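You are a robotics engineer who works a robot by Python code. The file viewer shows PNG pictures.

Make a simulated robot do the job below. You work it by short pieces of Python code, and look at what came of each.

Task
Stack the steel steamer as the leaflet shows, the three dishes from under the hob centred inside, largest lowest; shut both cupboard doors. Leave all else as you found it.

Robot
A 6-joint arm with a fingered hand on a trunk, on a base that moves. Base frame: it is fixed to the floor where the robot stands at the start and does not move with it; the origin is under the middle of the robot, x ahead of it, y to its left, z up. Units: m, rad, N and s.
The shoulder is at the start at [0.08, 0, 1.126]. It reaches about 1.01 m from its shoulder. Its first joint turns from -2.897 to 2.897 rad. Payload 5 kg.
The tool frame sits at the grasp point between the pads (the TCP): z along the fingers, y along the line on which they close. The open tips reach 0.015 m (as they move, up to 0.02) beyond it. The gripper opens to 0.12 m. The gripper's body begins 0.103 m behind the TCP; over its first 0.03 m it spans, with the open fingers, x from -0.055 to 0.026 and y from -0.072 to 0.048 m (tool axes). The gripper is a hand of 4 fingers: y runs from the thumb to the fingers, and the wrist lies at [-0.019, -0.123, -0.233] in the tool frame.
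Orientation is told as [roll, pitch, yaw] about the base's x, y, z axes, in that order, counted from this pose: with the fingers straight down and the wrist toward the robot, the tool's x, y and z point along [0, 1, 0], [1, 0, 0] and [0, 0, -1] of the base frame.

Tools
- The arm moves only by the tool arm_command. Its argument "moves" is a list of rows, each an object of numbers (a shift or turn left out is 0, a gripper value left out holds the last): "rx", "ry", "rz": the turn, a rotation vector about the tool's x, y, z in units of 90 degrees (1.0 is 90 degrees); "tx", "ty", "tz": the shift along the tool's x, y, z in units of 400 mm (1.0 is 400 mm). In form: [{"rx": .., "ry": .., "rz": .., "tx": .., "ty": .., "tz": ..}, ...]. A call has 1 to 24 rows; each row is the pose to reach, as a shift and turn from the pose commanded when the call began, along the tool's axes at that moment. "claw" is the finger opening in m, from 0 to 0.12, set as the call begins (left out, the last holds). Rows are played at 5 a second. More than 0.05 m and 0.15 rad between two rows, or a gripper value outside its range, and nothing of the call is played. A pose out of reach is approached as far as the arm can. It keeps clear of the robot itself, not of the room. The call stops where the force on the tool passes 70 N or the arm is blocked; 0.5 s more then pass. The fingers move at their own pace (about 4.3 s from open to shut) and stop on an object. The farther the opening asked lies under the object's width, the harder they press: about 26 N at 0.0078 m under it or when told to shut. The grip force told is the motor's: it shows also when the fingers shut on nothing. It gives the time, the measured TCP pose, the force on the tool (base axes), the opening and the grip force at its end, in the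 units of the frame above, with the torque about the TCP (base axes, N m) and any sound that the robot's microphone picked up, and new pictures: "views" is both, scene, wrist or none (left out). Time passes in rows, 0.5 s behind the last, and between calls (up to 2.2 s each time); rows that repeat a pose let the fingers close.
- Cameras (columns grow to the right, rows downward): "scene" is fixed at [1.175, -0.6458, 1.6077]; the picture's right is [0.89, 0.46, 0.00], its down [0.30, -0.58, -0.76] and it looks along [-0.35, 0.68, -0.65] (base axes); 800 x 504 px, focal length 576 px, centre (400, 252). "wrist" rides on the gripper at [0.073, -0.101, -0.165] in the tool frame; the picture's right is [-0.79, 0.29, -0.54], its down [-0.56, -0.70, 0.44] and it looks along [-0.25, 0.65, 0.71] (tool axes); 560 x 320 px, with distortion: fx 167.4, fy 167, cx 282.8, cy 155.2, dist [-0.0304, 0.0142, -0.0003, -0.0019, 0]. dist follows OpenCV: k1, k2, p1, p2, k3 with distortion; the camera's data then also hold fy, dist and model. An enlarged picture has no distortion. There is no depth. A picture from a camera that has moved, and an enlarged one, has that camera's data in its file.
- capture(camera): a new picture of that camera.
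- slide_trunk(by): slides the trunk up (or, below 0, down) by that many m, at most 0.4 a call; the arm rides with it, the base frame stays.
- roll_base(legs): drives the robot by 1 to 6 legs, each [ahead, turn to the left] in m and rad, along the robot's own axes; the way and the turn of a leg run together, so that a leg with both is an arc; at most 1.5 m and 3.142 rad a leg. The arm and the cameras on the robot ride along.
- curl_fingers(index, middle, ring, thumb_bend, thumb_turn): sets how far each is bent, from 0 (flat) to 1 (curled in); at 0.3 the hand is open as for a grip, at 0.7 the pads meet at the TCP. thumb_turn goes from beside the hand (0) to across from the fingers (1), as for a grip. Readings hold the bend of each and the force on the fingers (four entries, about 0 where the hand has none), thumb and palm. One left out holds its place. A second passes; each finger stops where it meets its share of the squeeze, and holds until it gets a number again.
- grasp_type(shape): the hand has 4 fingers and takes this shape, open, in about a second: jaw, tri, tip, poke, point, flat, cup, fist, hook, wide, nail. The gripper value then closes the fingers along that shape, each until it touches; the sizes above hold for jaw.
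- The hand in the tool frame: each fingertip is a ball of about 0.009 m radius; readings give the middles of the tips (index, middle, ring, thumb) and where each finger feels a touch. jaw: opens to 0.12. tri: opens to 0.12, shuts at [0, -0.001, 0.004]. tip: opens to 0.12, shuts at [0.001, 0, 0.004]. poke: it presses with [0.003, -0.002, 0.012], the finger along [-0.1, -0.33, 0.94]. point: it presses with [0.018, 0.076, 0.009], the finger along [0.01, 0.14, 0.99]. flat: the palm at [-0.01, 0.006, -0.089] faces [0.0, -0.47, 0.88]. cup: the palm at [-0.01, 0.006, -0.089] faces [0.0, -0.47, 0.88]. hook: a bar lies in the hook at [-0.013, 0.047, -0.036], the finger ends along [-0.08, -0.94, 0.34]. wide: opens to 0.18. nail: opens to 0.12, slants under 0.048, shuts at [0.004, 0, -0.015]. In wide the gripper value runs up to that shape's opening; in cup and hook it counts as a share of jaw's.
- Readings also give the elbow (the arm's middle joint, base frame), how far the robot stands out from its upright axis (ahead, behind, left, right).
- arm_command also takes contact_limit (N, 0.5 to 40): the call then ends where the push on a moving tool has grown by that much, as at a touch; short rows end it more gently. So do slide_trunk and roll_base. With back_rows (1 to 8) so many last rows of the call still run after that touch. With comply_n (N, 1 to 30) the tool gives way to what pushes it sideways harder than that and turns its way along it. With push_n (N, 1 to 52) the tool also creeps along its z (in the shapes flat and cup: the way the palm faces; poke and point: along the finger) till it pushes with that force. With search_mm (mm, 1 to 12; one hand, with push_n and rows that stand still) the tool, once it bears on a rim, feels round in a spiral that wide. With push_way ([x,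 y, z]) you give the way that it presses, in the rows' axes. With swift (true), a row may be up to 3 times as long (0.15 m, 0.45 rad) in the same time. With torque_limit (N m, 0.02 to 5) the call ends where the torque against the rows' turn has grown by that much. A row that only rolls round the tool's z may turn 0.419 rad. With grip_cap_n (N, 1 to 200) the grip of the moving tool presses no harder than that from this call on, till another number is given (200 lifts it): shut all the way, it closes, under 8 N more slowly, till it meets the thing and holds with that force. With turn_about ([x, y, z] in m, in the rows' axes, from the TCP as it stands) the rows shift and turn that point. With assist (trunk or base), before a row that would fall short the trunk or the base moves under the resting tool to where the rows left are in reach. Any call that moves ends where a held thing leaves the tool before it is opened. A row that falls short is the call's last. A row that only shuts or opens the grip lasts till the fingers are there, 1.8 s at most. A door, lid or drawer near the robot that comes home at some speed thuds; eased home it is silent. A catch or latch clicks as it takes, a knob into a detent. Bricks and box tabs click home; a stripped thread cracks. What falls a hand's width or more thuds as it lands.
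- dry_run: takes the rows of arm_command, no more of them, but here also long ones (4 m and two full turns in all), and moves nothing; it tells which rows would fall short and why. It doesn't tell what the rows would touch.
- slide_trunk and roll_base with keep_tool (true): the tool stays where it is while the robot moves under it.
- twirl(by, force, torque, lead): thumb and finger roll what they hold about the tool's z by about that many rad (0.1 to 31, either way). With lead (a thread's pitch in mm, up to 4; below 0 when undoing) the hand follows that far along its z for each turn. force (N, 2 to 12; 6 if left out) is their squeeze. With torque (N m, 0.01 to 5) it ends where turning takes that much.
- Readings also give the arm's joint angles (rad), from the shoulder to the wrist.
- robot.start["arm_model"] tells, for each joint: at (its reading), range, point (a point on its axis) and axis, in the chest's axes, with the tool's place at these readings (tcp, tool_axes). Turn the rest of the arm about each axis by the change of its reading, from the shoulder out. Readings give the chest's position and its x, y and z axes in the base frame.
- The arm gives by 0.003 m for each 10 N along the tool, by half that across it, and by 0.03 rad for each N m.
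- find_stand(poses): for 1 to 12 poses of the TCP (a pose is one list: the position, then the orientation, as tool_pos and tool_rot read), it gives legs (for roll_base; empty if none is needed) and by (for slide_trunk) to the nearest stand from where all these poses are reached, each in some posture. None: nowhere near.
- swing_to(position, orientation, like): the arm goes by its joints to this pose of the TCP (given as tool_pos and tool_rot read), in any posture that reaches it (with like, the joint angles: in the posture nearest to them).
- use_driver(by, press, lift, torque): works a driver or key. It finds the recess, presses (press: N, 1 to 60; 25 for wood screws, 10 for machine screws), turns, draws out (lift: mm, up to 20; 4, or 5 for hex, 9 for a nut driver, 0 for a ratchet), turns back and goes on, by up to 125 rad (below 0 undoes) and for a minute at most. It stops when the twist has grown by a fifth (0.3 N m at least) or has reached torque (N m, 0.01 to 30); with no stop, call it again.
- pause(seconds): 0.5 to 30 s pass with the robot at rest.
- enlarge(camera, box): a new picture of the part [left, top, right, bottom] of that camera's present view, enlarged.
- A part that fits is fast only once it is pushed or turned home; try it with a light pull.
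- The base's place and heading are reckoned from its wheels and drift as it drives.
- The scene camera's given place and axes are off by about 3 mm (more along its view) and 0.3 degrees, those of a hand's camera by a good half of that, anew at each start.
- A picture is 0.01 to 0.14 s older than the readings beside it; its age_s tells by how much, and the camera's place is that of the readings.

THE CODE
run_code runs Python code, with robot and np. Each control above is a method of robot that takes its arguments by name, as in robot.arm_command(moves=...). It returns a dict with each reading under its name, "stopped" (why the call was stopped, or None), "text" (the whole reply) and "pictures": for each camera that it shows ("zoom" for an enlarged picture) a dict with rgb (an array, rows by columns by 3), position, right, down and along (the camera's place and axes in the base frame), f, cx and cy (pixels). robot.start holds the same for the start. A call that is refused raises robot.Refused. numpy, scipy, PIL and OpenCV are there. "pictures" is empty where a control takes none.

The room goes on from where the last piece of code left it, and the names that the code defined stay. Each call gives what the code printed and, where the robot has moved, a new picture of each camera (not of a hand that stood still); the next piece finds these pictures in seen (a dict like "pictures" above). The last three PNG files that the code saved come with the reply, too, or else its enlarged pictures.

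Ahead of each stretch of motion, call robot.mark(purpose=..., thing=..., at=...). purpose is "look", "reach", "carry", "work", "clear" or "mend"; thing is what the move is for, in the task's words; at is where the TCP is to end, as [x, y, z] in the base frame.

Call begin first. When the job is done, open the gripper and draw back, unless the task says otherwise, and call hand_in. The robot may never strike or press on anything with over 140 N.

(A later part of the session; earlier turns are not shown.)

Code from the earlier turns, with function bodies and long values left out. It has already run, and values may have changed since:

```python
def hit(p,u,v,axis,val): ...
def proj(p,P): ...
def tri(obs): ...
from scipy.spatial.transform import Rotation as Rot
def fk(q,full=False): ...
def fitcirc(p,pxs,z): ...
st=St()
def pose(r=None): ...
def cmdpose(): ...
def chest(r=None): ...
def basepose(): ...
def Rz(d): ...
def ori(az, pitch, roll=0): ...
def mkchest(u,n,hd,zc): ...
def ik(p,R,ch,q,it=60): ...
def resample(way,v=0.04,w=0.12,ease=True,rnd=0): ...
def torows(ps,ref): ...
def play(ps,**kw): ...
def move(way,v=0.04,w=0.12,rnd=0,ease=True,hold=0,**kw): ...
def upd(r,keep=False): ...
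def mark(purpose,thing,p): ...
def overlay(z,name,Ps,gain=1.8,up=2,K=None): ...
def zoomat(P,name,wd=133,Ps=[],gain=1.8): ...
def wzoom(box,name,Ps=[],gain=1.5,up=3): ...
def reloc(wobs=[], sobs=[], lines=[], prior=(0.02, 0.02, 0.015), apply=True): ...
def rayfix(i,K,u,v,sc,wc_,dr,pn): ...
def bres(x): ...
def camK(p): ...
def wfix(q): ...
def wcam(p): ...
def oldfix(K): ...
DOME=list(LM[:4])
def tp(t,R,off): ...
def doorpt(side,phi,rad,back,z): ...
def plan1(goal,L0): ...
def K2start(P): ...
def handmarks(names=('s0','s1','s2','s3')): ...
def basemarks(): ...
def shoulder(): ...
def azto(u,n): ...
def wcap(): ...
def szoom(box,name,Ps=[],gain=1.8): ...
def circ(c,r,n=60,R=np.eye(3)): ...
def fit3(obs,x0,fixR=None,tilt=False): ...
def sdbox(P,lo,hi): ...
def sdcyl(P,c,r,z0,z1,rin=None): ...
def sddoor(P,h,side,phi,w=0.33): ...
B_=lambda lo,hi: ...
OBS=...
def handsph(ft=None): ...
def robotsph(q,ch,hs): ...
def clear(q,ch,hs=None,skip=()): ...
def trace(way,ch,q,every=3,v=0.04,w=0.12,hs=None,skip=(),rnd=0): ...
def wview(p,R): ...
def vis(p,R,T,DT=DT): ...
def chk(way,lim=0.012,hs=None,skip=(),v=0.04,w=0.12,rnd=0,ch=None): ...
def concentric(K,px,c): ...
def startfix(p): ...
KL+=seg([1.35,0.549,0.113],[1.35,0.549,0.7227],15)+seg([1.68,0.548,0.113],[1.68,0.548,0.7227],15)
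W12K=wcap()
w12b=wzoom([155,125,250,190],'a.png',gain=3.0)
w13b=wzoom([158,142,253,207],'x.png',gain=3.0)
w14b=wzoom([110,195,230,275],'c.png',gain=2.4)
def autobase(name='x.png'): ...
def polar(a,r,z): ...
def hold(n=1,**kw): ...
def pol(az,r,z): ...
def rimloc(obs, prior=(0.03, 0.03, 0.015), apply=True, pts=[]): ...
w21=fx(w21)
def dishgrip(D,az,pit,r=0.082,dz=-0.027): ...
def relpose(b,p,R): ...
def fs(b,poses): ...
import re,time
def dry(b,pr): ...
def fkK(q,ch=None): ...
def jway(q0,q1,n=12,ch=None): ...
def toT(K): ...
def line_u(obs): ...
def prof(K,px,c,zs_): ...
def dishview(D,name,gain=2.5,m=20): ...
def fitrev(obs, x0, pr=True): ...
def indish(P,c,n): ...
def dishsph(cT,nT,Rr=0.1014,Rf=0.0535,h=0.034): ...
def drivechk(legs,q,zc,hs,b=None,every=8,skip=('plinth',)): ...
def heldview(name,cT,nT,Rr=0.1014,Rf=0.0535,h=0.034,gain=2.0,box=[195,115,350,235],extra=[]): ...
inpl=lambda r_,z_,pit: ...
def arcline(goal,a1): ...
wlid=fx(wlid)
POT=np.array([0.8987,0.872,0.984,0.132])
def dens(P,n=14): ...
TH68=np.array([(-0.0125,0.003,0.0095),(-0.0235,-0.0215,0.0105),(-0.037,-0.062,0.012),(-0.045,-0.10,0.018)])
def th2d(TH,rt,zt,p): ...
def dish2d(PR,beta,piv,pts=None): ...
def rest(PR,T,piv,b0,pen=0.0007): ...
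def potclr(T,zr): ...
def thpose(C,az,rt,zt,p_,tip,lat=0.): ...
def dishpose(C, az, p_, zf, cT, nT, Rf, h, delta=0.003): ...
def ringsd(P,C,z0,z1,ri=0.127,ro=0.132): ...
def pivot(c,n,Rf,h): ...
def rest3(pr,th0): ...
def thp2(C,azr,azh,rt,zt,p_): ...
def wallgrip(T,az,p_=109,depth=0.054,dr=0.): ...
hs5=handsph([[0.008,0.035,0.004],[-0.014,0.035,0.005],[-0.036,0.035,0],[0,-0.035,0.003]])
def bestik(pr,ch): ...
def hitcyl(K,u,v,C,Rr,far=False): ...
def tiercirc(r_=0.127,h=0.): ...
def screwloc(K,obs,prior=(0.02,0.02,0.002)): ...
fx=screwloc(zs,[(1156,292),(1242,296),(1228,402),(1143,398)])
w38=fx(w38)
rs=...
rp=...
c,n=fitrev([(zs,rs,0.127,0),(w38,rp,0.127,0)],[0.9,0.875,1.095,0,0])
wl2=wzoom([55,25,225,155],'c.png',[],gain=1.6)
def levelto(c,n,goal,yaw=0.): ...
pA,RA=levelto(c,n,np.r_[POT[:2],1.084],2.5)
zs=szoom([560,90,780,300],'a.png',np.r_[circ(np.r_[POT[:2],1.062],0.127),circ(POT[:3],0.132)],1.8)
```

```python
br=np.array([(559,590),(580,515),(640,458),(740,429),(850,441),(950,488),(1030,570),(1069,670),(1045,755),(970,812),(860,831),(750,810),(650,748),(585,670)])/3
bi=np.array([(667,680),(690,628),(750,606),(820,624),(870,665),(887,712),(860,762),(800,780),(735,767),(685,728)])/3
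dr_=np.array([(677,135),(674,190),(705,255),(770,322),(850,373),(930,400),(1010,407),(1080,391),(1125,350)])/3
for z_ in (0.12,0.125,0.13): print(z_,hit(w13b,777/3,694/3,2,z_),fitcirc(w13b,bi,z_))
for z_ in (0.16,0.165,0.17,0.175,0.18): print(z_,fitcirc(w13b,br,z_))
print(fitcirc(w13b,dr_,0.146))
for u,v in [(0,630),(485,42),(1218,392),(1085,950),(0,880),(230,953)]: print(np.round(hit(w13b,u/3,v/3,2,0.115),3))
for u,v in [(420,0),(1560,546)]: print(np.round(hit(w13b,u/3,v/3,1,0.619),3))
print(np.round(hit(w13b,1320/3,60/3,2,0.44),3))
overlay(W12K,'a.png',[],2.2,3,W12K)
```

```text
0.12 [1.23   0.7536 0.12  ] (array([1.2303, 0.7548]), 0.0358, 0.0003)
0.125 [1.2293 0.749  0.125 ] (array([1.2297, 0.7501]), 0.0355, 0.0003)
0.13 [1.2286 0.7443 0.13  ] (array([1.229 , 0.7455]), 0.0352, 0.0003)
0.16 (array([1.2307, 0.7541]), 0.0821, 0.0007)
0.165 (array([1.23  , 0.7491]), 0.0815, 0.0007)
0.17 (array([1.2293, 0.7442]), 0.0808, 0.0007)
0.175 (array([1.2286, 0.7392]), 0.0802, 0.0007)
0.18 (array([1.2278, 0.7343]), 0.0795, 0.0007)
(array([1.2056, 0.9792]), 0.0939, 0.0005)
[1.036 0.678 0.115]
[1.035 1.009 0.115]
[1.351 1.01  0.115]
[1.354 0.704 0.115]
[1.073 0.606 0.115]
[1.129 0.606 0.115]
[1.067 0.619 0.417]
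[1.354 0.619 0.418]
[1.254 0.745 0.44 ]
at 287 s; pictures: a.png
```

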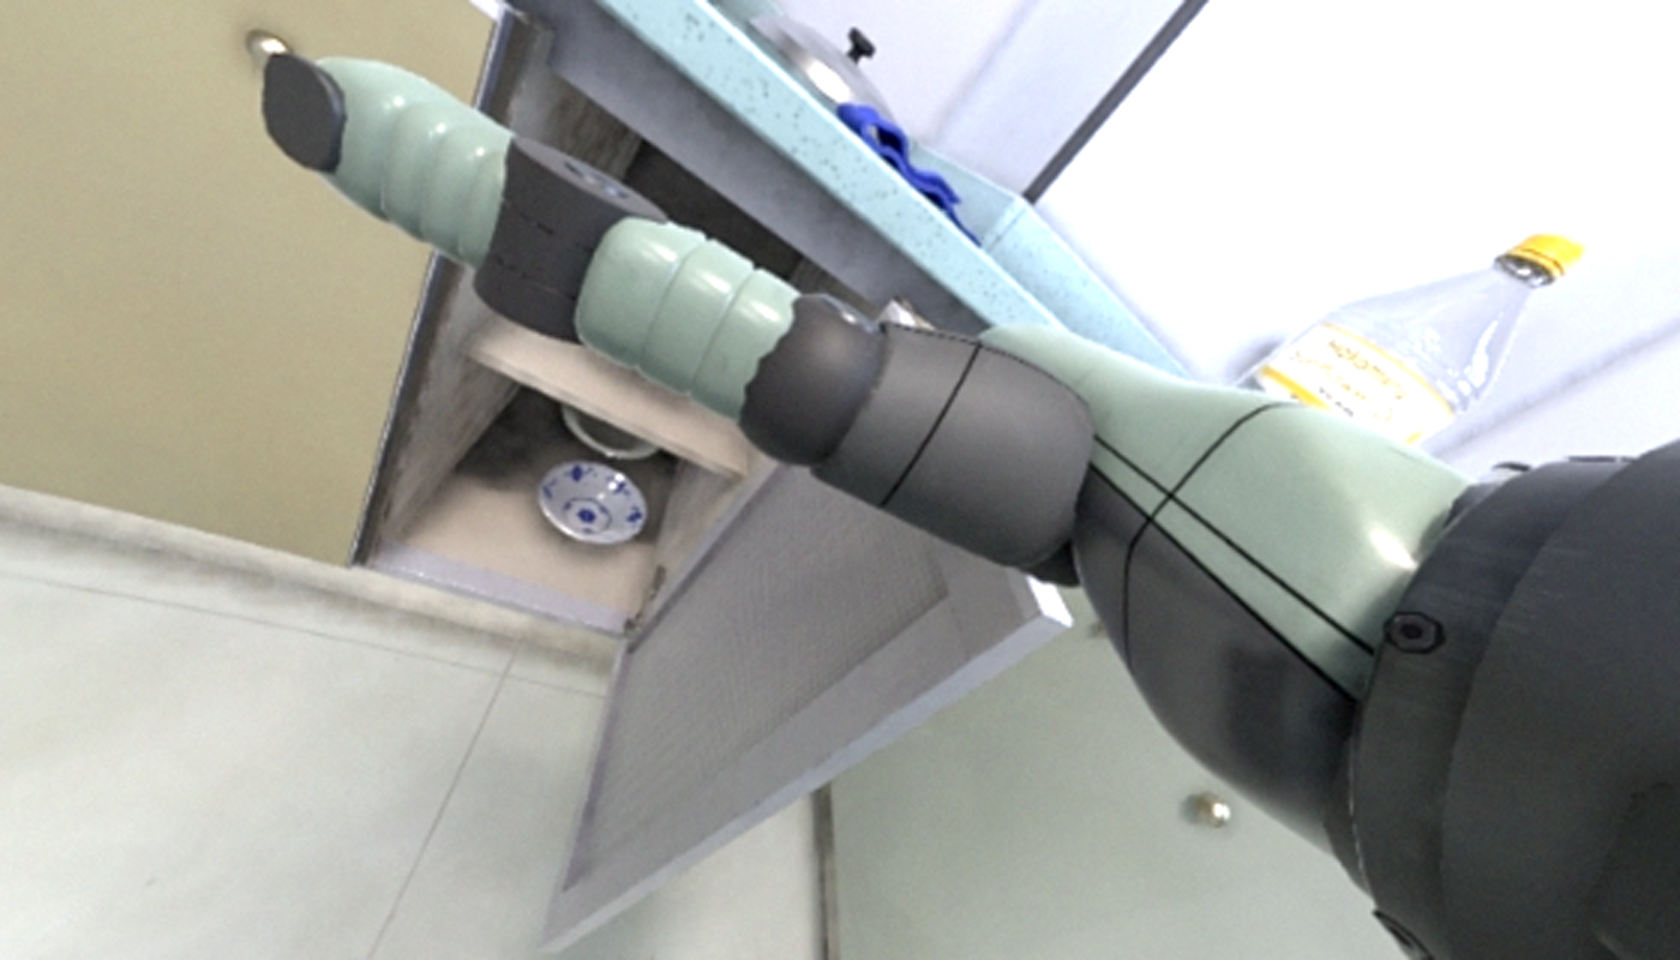

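```python
D2=np.array([1.2056,0.979,0.146,0.094]);BW=np.array([1.230,0.750,0.165,0.0815]);S1=np.array([0.899,0.872,1.0645,0.132])
OBS.pop('t1');OBS.pop('t1h');OBS['pot']=lambda P:ringsd(P,POT,0.875,1.065);OBS['poth']=B_([0.85,0.70,0.945],[0.95,0.745,1.052])
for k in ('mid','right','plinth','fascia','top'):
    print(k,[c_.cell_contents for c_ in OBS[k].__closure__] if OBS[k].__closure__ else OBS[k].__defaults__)
OBS['shelfC']=B_([1.03,0.619,0.417],[1.355,1.12,0.436]);OBS['sbowl']=B_([1.10,0.66,0.436],[1.35,0.95,0.56]);OBS['hingeC']=B_([1.315,0.52,0.17],[1.355,0.63,0.23])
tt=np.linspace(0,2*np.pi,90);BWP=np.array([[BW[0]+r_*np.cos(t),BW[1]+r_*np.sin(t),z_] for r_,z_ in ((0.0815,0.165),(0.07,0.153),(0.055,0.138)) for t in tt])
OBS['bowl']=lambda P:np.linalg.norm(P[:,None]-BWP[None],axis=2).min(1)
thsp=np.c_[np.zeros(19),dens(TH68,6)]
hsD=np.r_[handsph([[0.008,0.042,0.004],[-0.014,0.042,0.005],[-0.036,0.043,0],[0,-0.012,0.004]])[:21],thsp]
def near(q,ch,hs,k=4,skip=('plinth',)):
    o=robotsph(np.array(q),ch,hs);ds=[]
    for nm,f in OBS.items():
        if nm in skip: continue
        d=f(o[:,:3])-o[:,3];i=int(d.argmin());ds.append((round(float(d[i]),3),nm,i if i<len(hs) else 'a%d'%(i-len(hs))))
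    d=sdcyl(o[:,:3],ch[0],0.31,0,0.26)-o[:,3]
    return sorted(ds,key=lambda a:a[0])[:k],'base',round(float(d.min()),3)
for b in [(1.0,0.10,0),(1.0,0.13,0),(0.99,0.16,0)]:
  for pit in (47,50):
    for zc_ in (0.725,0.75,0.775):
        ch=mkchest(*b,zc_);s_=ch[0]+ch[1]@[0.08,0,0];d=D2[:2]-s_[:2];az=np.degrees(np.arctan2(d[1],d[0])-np.arcsin(0.019/np.linalg.norm(d)))
        o=[]
        for r_ in (0.109,0.075):
            q,e=ik(*dishgrip(D2,az,pit,r_,-0.019),ch,[-np.radians(az-b[2]),0.5,0,0.6,0,0.4,0]);o.append((np.round(q[[1,3,5]],2).tolist(),round(e,3),near(q,ch,hsD,2)))
        if o[1][1]<0.003: print(b,pit,zc_,round(az,1),'\n  ',o[0],'\n  ',o[1])
```

```text
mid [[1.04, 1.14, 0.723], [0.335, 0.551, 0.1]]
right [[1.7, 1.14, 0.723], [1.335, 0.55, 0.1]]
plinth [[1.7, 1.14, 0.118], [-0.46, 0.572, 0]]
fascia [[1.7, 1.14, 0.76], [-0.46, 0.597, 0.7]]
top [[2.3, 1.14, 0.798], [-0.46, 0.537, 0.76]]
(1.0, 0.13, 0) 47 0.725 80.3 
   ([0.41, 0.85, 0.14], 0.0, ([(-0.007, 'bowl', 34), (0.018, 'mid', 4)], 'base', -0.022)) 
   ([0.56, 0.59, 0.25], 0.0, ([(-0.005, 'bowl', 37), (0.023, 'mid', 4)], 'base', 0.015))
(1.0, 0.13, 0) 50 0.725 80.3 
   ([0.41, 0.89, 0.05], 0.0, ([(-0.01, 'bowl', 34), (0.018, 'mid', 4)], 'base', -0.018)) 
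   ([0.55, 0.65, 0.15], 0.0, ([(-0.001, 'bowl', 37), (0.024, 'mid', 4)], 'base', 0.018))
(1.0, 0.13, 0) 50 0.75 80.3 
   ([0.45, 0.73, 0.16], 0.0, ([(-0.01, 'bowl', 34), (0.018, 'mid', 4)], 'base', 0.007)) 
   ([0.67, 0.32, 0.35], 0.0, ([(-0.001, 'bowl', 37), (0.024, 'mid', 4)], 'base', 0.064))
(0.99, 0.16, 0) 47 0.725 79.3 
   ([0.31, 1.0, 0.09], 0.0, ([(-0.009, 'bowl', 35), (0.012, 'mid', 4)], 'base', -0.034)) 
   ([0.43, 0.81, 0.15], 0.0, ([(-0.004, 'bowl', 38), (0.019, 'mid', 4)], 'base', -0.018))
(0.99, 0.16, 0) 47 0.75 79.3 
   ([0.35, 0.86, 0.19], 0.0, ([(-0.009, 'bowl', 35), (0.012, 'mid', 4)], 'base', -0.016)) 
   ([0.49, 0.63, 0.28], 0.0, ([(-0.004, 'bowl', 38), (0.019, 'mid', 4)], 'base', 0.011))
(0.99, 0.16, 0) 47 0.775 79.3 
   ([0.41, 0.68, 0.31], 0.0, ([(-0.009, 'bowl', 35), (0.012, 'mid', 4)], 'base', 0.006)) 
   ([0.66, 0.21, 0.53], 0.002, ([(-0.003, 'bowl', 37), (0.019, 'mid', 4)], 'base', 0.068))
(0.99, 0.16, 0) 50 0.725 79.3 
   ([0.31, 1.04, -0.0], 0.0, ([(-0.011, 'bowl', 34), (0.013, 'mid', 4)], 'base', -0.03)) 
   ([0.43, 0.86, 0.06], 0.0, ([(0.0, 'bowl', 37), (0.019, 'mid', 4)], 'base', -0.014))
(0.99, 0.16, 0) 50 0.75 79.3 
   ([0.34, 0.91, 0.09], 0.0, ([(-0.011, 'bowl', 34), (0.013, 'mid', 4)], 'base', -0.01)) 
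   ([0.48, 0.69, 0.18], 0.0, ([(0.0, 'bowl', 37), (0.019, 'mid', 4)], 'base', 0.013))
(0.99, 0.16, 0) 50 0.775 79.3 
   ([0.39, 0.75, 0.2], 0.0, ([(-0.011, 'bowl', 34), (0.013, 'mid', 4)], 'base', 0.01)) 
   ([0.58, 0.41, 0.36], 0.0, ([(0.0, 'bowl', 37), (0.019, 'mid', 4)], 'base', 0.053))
at 287 s; pictures: none, as the robot has not moved
```

```python
Kz=camK(robot.enlarge(camera='scene',box=[520,110,760,300])['pictures']['zoom'])
zz=np.array([0.2497,0.6436,-0.7235]);yy=np.array([0.2577,0.676,0.6904]);Rr=np.c_[np.cross(yy,zz),yy,zz];pp=np.array([0.8796,0.8212,1.0101])
KT=dict(Kz);KT['position']=Rr.T@(Kz['position']-pp)
for k in ('right','down','along'): KT[k]=Rr.T@Kz[k]
for nm,u,v,xs in [('heel',490,492,(-0.03,-0.04)),('brk',360,524,(-0.05,-0.058)),('brk2',330,524,(-0.05,-0.058)),('brktop',405,340,(-0.05,-0.058)),('brktopL',345,273,(0.012,0.02)),('hub',207,455,(-0.075,-0.085)),('discbot',190,530,(-0.058,)),('disctop',215,340,(-0.058,))]:
    print(nm,[np.round(hit(KT,u/2,v/2,0,x),3).tolist() for x in xs])
t,Rt,P,A=fk(np.array(st.r['joint angles']),True);print(Rt.T@(P[4]-t),Rt.T@A[5],Rt.T@A[-1])
```

```text
heel [[-0.03, -0.072, -0.117], [-0.04, -0.072, -0.128]]
brk [[-0.05, -0.105, -0.164], [-0.058, -0.104, -0.172]]
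brk2 [[-0.05, -0.111, -0.172], [-0.058, -0.11, -0.181]]
brktop [[-0.05, -0.058, -0.21], [-0.058, -0.058, -0.218]]
brktopL [[0.012, -0.06, -0.19], [0.02, -0.06, -0.183]]
hub [[-0.075, -0.118, -0.251], [-0.085, -0.117, -0.26]]
discbot [[-0.058, -0.14, -0.216]]
disctop [[-0.058, -0.095, -0.266]]
[-0.0194 -0.1229 -0.233 ] [0.     0.6018 0.7986] [0.     0.6018 0.7986]
at 287 s; pictures: 377_zoom.png
```

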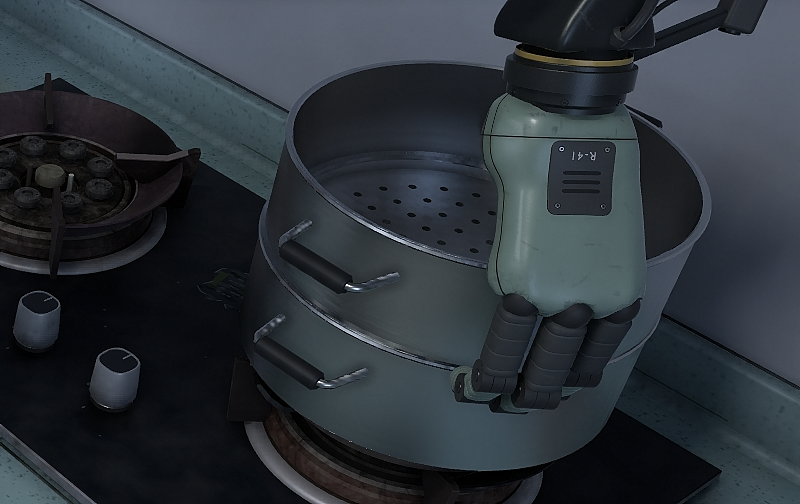

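```python
def plane(az,r_,z_,pit,sh=None):
    sh=shoulder() if sh is None else sh;e=np.array([np.cos(np.radians(az)),np.sin(np.radians(az))]);return np.r_[sh[:2]+r_*e+0.0194*np.array([-e[1],e[0]]),z_],ori(az,pit)
p,R=cmdpose();hd=np.degrees(basepose()[2])
way=[(p+[0,0,0.095],R),(np.array([0.95,0.70,1.12]),ori(-5,100)),(np.array([0.84,0.56,1.07]),ori(45,86)),(np.array([0.72,0.47,0.99]),ori(80,79)),plane(hd+71,0.31,0.93,75)]
q=trace([cmdpose()]+way,chest(),st.r['joint angles'],3,v=0.045,w=0.14,rnd=1)
ps=resample([cmdpose()]+way,0.045,0.14,rnd=1);print(len(ps),robot.dry_run(moves=torows(ps[-24:],cmdpose()))['text'])
legs=arcline([0.997,0.14],0.12);print(legs);g=drivechk(legs,q,1.52,hs5,every=16)
```

```text
0 [0.996 0.787 1.01 ] q [-0.67  1.09  0.32 -0.3  -1.48  1.87] e 0.0 wr [0.95 0.79 1.27] (0.012, 'pot', 23)
3 [0.99  0.776 1.102] q [-0.68  0.95  0.88 -0.34 -1.86  1.69] e 0.0 wr [0.94 0.78 1.36] (0.025, 'pot', 10)
6 [0.96  0.719 1.117] q [-0.72  0.7   1.39 -0.47 -1.97  1.21] e 0.0 wr [0.88 0.71 1.37] (0.048, 'pot', 25)
9 [0.915 0.656 1.104] q [-0.77  0.43  1.82 -0.49 -1.9   0.84] e 0.0 wr [0.82 0.61 1.35] (0.046, 'poth', 10)
12 [0.866 0.593 1.082] q [-0.8   0.13  2.15 -0.41 -1.72  0.54] e 0.0 wr [0.77 0.5  1.31] (0.08, 'poth', 9)
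15 [0.801 0.531 1.044] q [-0.83 -0.21  2.34 -0.23 -1.41  0.3 ] e 0.0 wr [0.74 0.4  1.26] (0.125, 'poth', 8)
18 [0.719 0.475 0.991] q [-0.87 -0.52  2.35  0.02 -0.99 -0.02] e 0.0 wr [0.71 0.31 1.2 ] (0.187, 'top', 10)
21 [0.618 0.449 0.937] q [-1.18 -0.63  2.2   0.02 -0.68 -0.02] e 0.0 wr [0.66 0.28 1.13] (0.144, 'top', 15)
22 [0.604 0.446 0.93 ] q [-1.24 -0.63  2.18  0.   -0.64 -0.  ] e 0.0 wr [0.65 0.27 1.12] (0.139, 'top', 15)
  min clearance (0.012, 'pot', 23, 0)
22 would fall short: row 17, 18, 19, 20, 21, 22 (row 17: the arm would meet the robot's body; short by 0.03 m and 0.122 rad; another posture of the arm reaches the last pose; with assist the robot looks for a place from which the rows are in reach)
fingertips at the last pose, as now bent (base frame): [[0.781, 0.108, 0.931], [0.801, 0.101, 0.933], [0.821, 0.092, 0.937], [0.767, 0.053, 0.918]]
[[0.12, -0.47231574459079084], [0.27670488668876025, 0.0]]
[0.65  0.123 0.304] [0.716 0.457 0.93 ] [(0.134, 'top'), (0.179, 'hob'), (0.194, 'fascia')]
[0.696 0.133 0.115] [0.824 0.449 0.93 ] [(0.138, 'top'), (0.186, 'hob'), (0.199, 'fascia')]
[0.776 0.136 0.02 ] [0.933 0.438 0.93 ] [(0.142, 'top'), (0.194, 'hob'), (0.205, 'fascia')]
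[0.886 0.138 0.02 ] [1.043 0.44  0.93 ] [(0.141, 'top'), (0.192, 'hob'), (0.204, 'fascia')]
[0.997 0.14  0.02 ] [1.154 0.443 0.93 ] [(0.14, 'top'), (0.203, 'fascia'), (0.21, 'hob')]
min (0.134, 'top')
at 287 s; pictures: scene, wrist
```

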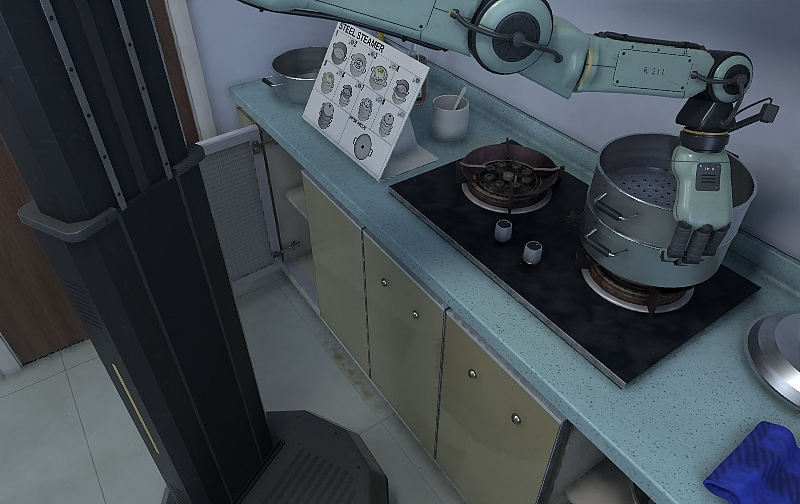

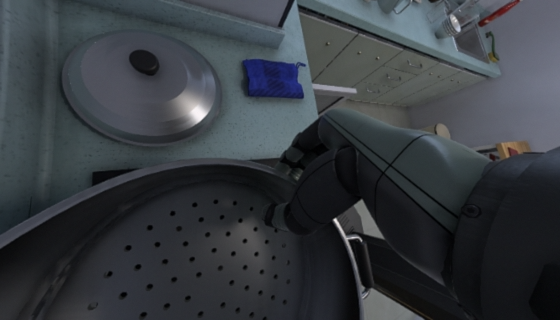

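```python
def firstshort(ps):
    t=robot.dry_run(moves=torows(ps,cmdpose()))['text'];m=re.search(r'would fall short: row (\d+)',t);return (int(m.group(1))-1,t[:150]) if m else (None,'ok')
for j1 in (-1.1,-1.25,-1.4,-1.5,-1.6,-1.75):
    j2s=np.arange(0.05,-0.9,-0.05)
    ps=[way[0],way[2]]+[fkK([j1,j2,0,1.9,0,-0.8,0]) for j2 in j2s]
    i,t=firstshort(ps);print(j1,None if i is None else round(j2s[i-2],2),t[-70:])
```

```text
-1.1 -0.85 ; short by 0.009 m and 0.017 rad; another posture of the arm reaches t
-1.25 -0.85 ; short by 0.009 m and 0.017 rad; another posture of the arm reaches t
-1.4 -0.85 ; short by 0.009 m and 0.017 rad; another posture of the arm reaches t
-1.5 None ok
-1.6 None ok
-1.75 None ok
at 287 s; pictures: scene, wrist
```

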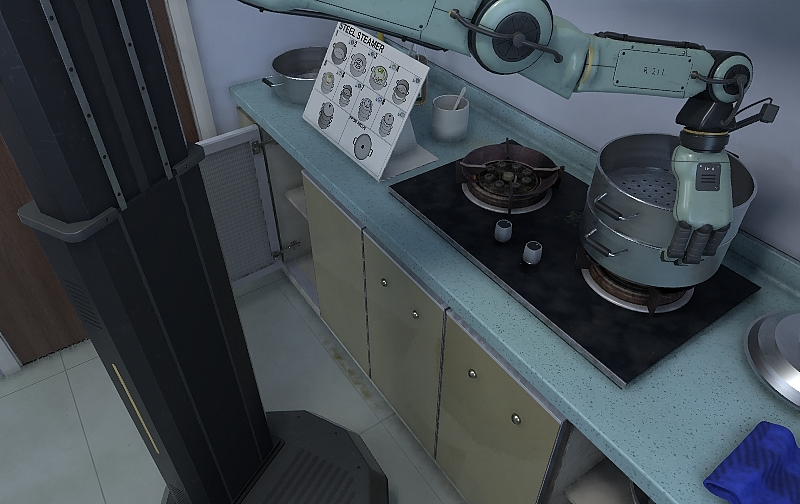

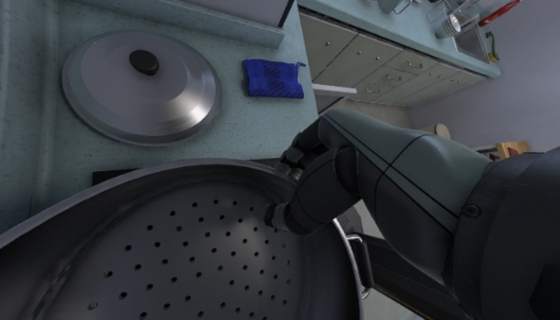

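```python
way=[(p+[0,0,0.10],R),(np.array([0.95,0.70,1.125]),ori(-5,100)),(np.array([0.82,0.58,1.08]),ori(50,86)),plane(hd+61,0.39,1.0,79),plane(hd+71,0.315,0.93,74)]
q=trace([cmdpose()]+way,chest(),st.r['joint angles'],4,v=0.045,w=0.14,rnd=1)
ps=resample([cmdpose()]+way,0.045,0.14,rnd=1);i,t=firstshort(ps);print(len(ps),t);assert i is None
mark('reach','medium dish',dishgrip(D2,80,48,0.075,-0.019)[0])
r=play(ps)
zs=szoom([560,110,780,300],'a.png',np.r_[circ(S1[:3],0.127),circ(POT[:3],0.132)],1.8)
legs=arcline([0.995,0.14],0.12);print(legs)
r=upd(robot.roll_base(legs=legs))
w40=wzoom([0,0,420,320],'b.png',KL,gain=1.8)
```

```text
0 [0.996 0.787 1.01 ] q [-0.67  1.09  0.32 -0.3  -1.48  1.87] e 0.0 wr [0.95 0.79 1.27] (0.012, 'pot', 23)
4 [0.982 0.761 1.115] q [-0.69  0.88  1.05 -0.38 -1.92  1.54] e 0.0 wr [0.92 0.76 1.37] (0.038, 'pot', 10)
8 [0.933 0.684 1.119] q [-0.75  0.55  1.66 -0.5  -1.96  0.96] e 0.0 wr [0.85 0.66 1.37] (0.051, 'poth', 10)
12 [0.861 0.618 1.094] q [-0.83  0.2   2.1  -0.41 -1.77  0.56] e 0.0 wr [0.77 0.53 1.33] (0.063, 'poth', 10)
16 [0.765 0.564 1.053] q [-0.92 -0.15  2.31 -0.2  -1.43  0.26] e 0.0 wr [0.72 0.42 1.27] (0.11, 'poth', 14)
20 [0.646 0.513 0.983] q [-1.09 -0.44  2.27  0.02 -0.97 -0.02] e 0.0 wr [0.67 0.34 1.18] (0.173, 'top', 25)
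23 [0.603 0.451 0.93 ] q [-1.24 -0.62  2.17  0.   -0.62 -0.  ] e 0.0 wr [0.65 0.27 1.12] (0.138, 'top', 15)
  min clearance (0.012, 'pot', 23, 0)
23 ok
t 292.1 stop None TCP [0.6037 0.4522 0.9287] z [-0.0448  0.2746 -0.9605] y [-0.1547  0.948   0.2783]
 F [-0.6  0.1  0.4] T [0.   0.   0.01] gap 0.0386 grip 0.2 ff [0.1, 0.1, 0.0, 0.0, 0.0, 0.0] bend [0.57, 0.57, 0.57, 0.57, 1.0]
 q [-1.244, -0.62, 0.0, 2.166, -0.012, -0.62, 0.012] chest z 1.5201 base [0.6053 0.1043 0.4925]
  | joints allow a turn about the tool's z of: [0.0, 0.0]
[[0.12, -0.4721944960722042], [0.27470643105279846, 0.0]]
t 296.1 stop None TCP [1.1579 0.4491 0.9293] z [ 0.0857  0.2617 -0.9613] y [0.3026 0.9125 0.2754]
 F [ 0.2 -0.7  0.5] T [0.   0.04 0.  ] gap 0.0386 grip 0.1 ff [0.0, 0.2, 0.0, 0.0, 0.0, 0.0] bend [0.57, 0.57, 0.57, 0.57, 1.0]
 q [-1.241, -0.618, 0.0, 2.164, -0.005, -0.621, 0.005] chest z 1.5201 base [0.9979 0.1387 0.0115]
at 296 s; pictures: scene, wrist, a.png, b.png
```

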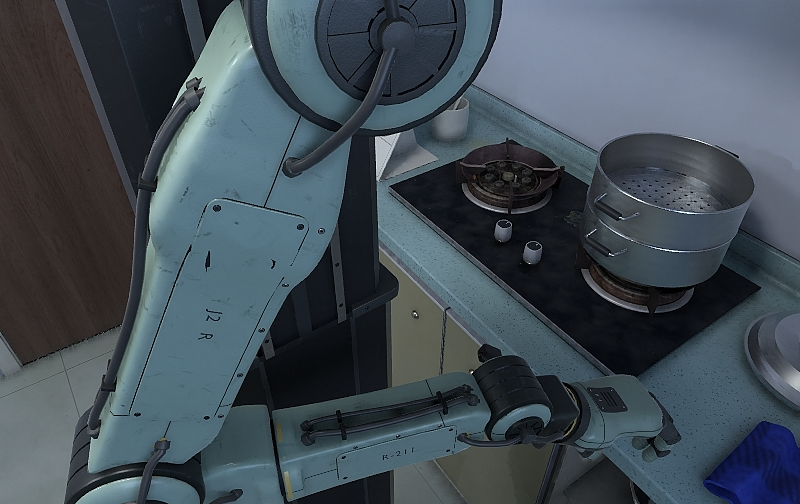

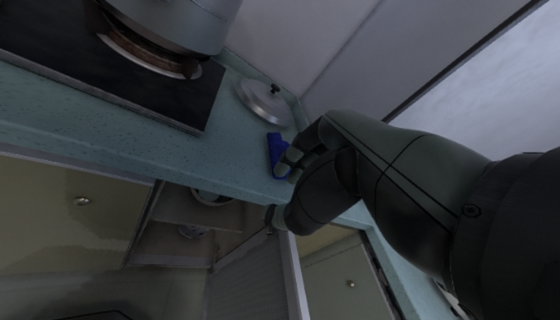

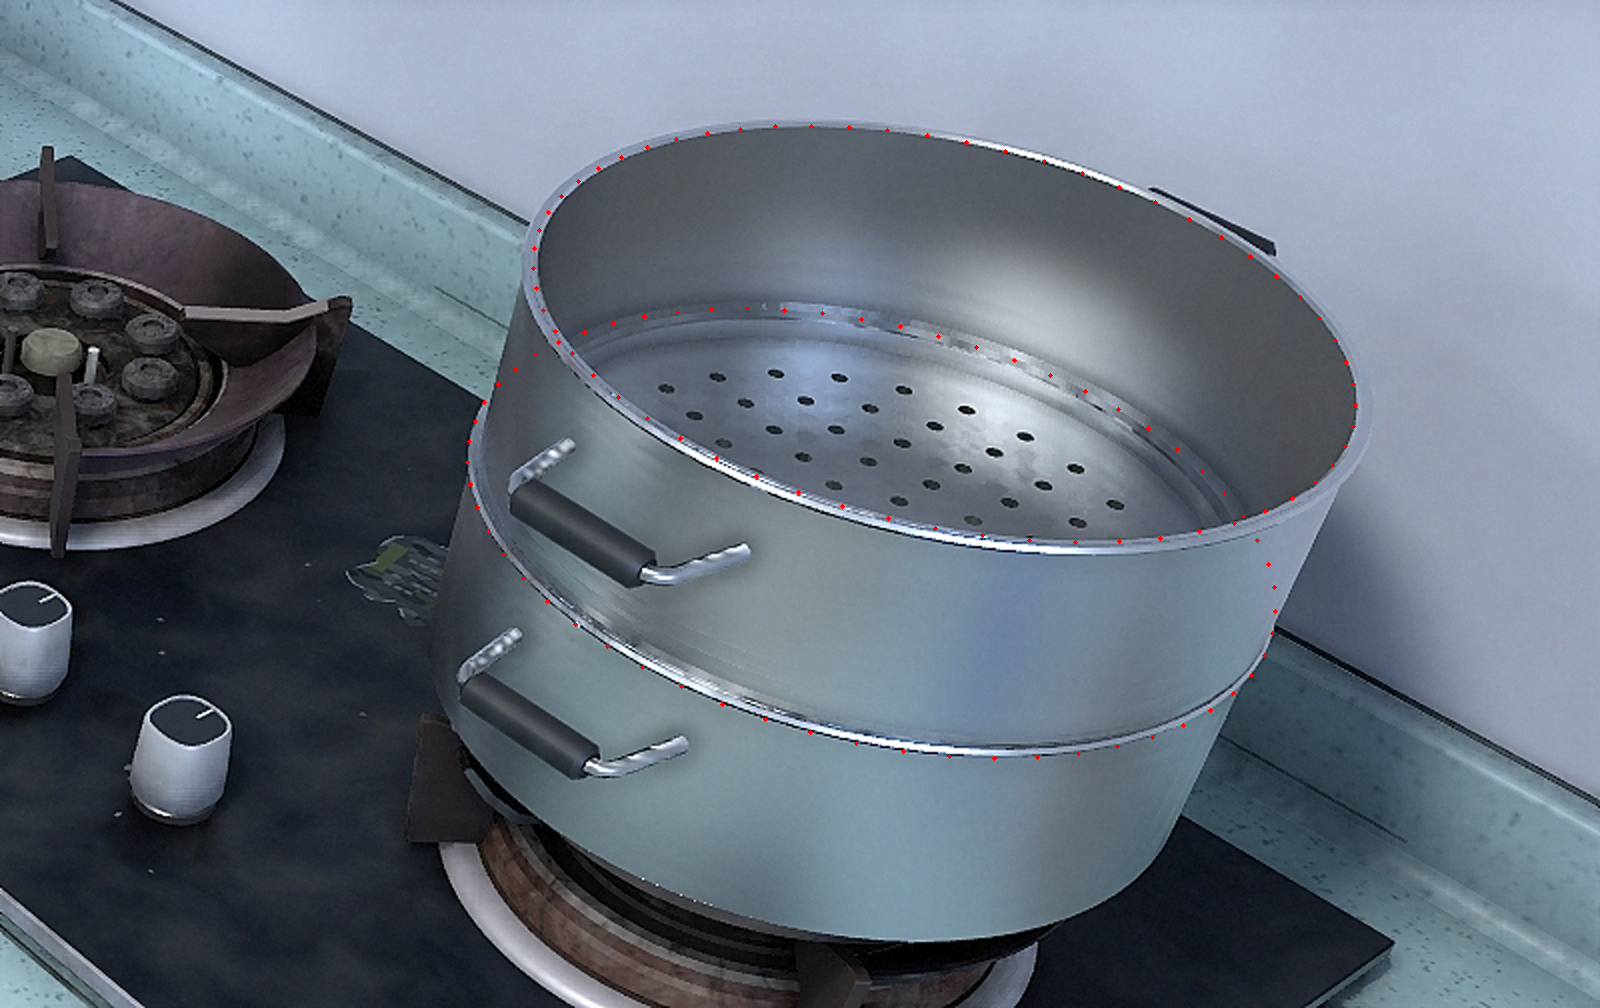

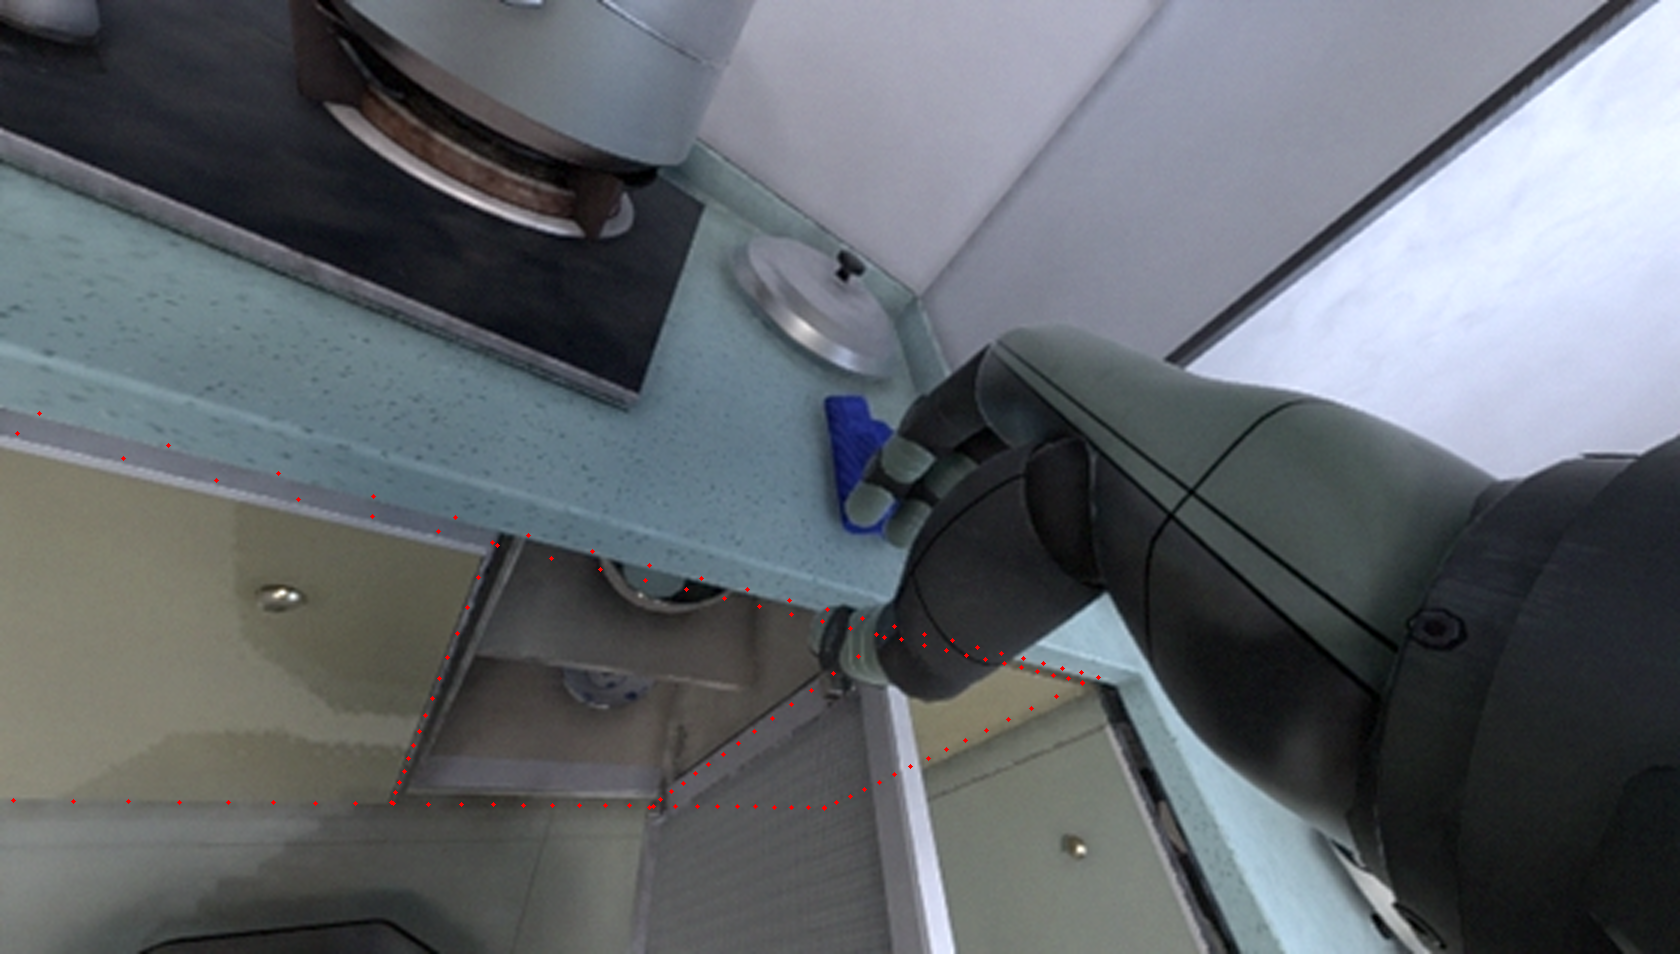

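```python
hm=handmarks();zs=zoomat(np.mean(hm,0),'a.png',120,hm,2.0);print(proj(zs,np.array(hm))*2);print(DOME)
print(proj(w40,np.array(list(DOME.values()) if isinstance(DOME,dict) else DOME))*3)
```

```text
[[ 596.2778  396.91  ]
 [ 869.8406  392.1342]
 [1031.6496  623.2384]
 [ 752.8831  636.365 ]]
[array([0.451 , 0.5485, 0.6178]), array([0.5836, 0.549 , 0.6174]), array([0.7939, 0.5478, 0.6184]), array([0.9274, 0.5479, 0.6177])]
[[-4069.4812  -104.4349]
 [-1391.9319   324.2625]
 [ -105.5129   532.5209]
 [  268.5853   592.474 ]]
at 296 s; pictures: a.png
```

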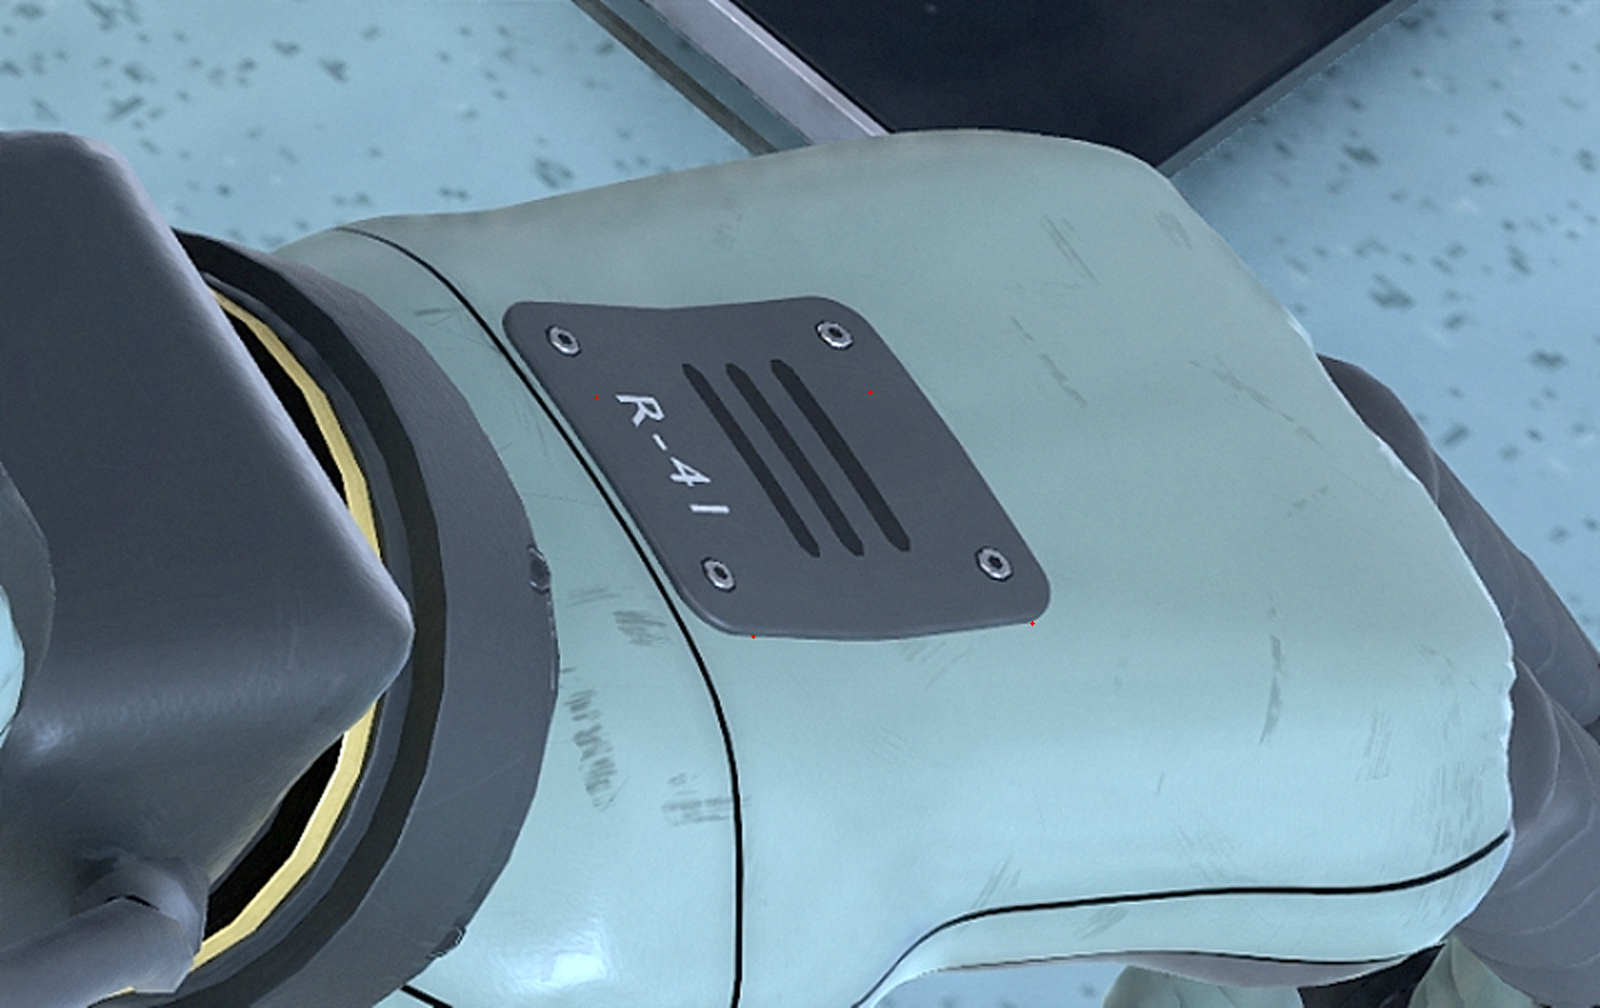

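```python
KN,e_=tri([(wl2,829/3,325/3),(wlid,566/3,319/3),(w21,1178/3,812/3)]);print(KN,e_)
obs=[(563,340),(834,334),(994,563),(718,574)]
fx=reloc([(w40,280/3,598/3,DOME[3]),(w40,851/3,263/3,KN)],[(zs,*(np.array(o)/2),P) for o,P in zip(obs,hm)],prior=(0.02,0.02,0.02));w40=fx(w40)
q0=np.array(st.r['joint angles'])
for dz in (0.1,0.15,0.2,0.3,0.45,0.62): print(near(q0,(chest()[0]-[0,0,dz],chest()[1]),handsph(),2))
r=upd(robot.slide_trunk(by=-0.4))
r=upd(robot.slide_trunk(by=-0.23))
w41=wzoom([100,20,400,280],'b.png',np.r_[KL,circ(BW[:3],BW[3]),circ(D2[:3],D2[3])],gain=2.2)
```

```text
[1.231  0.9487 0.8898] [0.002939124714868089, 0.0023431606986646543, 0.0009900200995598568]
reloc [-0.0061  0.0028  0.0079] sd [0.0007 0.0008 0.0036] res [ 0.6 -0.3 -0.3  1.  -0.2  0.5  0.2  0.1 -0.   0.2  0.1 -0.   0.3  0.1
 -0.   0.2 -0.  -0.1 -0.3  0.1  0.4]
([(0.056, 'top', 10), (0.127, 'fascia', 10)], 'base', 0.548)
([(0.038, 'top', 9), (0.105, 'fascia', 9)], 'base', 0.498)
([(0.036, 'top', 8), (0.098, 'fascia', 9)], 'base', 0.448)
([(0.066, 'top', 6), (0.097, 'fascia', 8)], 'base', 0.348)
([(0.119, 'mid', 8), (0.127, 'doorC', 18)], 'base', 0.198)
([(0.119, 'mid', 8), (0.127, 'doorC', 18)], 'base', 0.029)
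t 301.5 stop None TCP [1.1512 0.4531 0.5305] z [ 0.0856  0.2618 -0.9613] y [0.2954 0.9148 0.2754]
 F [-1.3 -0.2  0.8] T [-0.03 -0.01 -0.02] gap 0.0386 grip 0.1 ff [0.1, 0.1, 0.0, 0.1, 0.0, 0.0] bend [0.57, 0.57, 0.57, 0.57, 1.0]
 q [-1.241, -0.618, 0.0, 2.166, -0.007, -0.623, 0.007] chest z 1.1216 base [0.9941 0.1402 0.0194]
t 304.6 stop None TCP [1.1504 0.452  0.299 ] z [ 0.0873  0.2622 -0.9611] y [0.2935 0.9151 0.2764]
 F [ 0.5  0.2 -1.4] T [ 0.01 -0.04  0.02] gap 0.0386 grip 0.1 ff [0.0, 0.0, 0.0, 0.1, 0.0, 0.1] bend [0.57, 0.57, 0.57, 0.57, 1.0]
 q [-1.243, -0.62, 0.0, 2.168, -0.007, -0.621, 0.007] chest z 0.8899 base [0.9941 0.1402 0.0194]
at 305 s; pictures: scene, wrist, b.png
```

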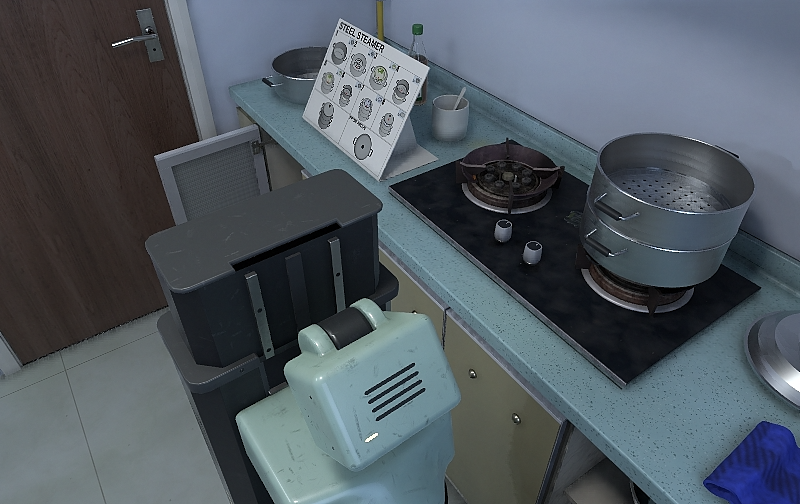

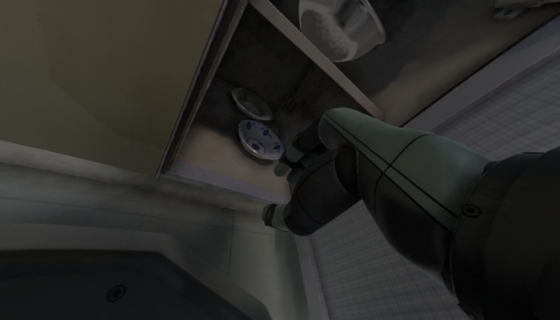

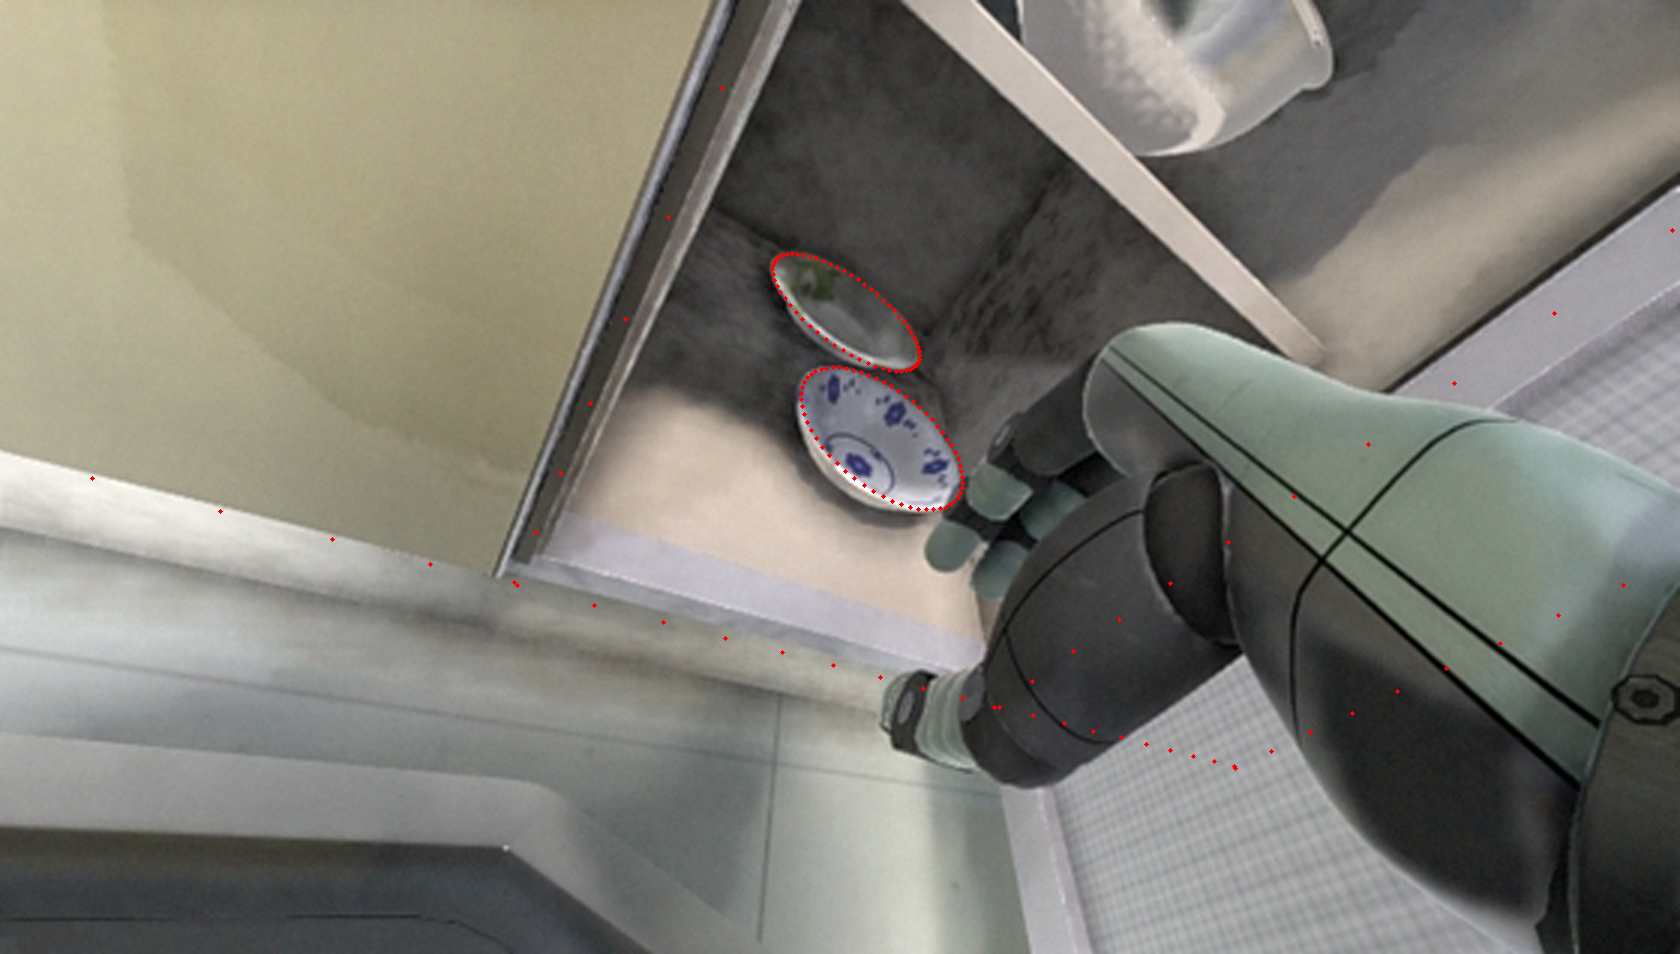

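```python
w42=wzoom([205,80,305,168],'b.png',[],gain=3)
```

```text
at 305 s; pictures: b.png
```

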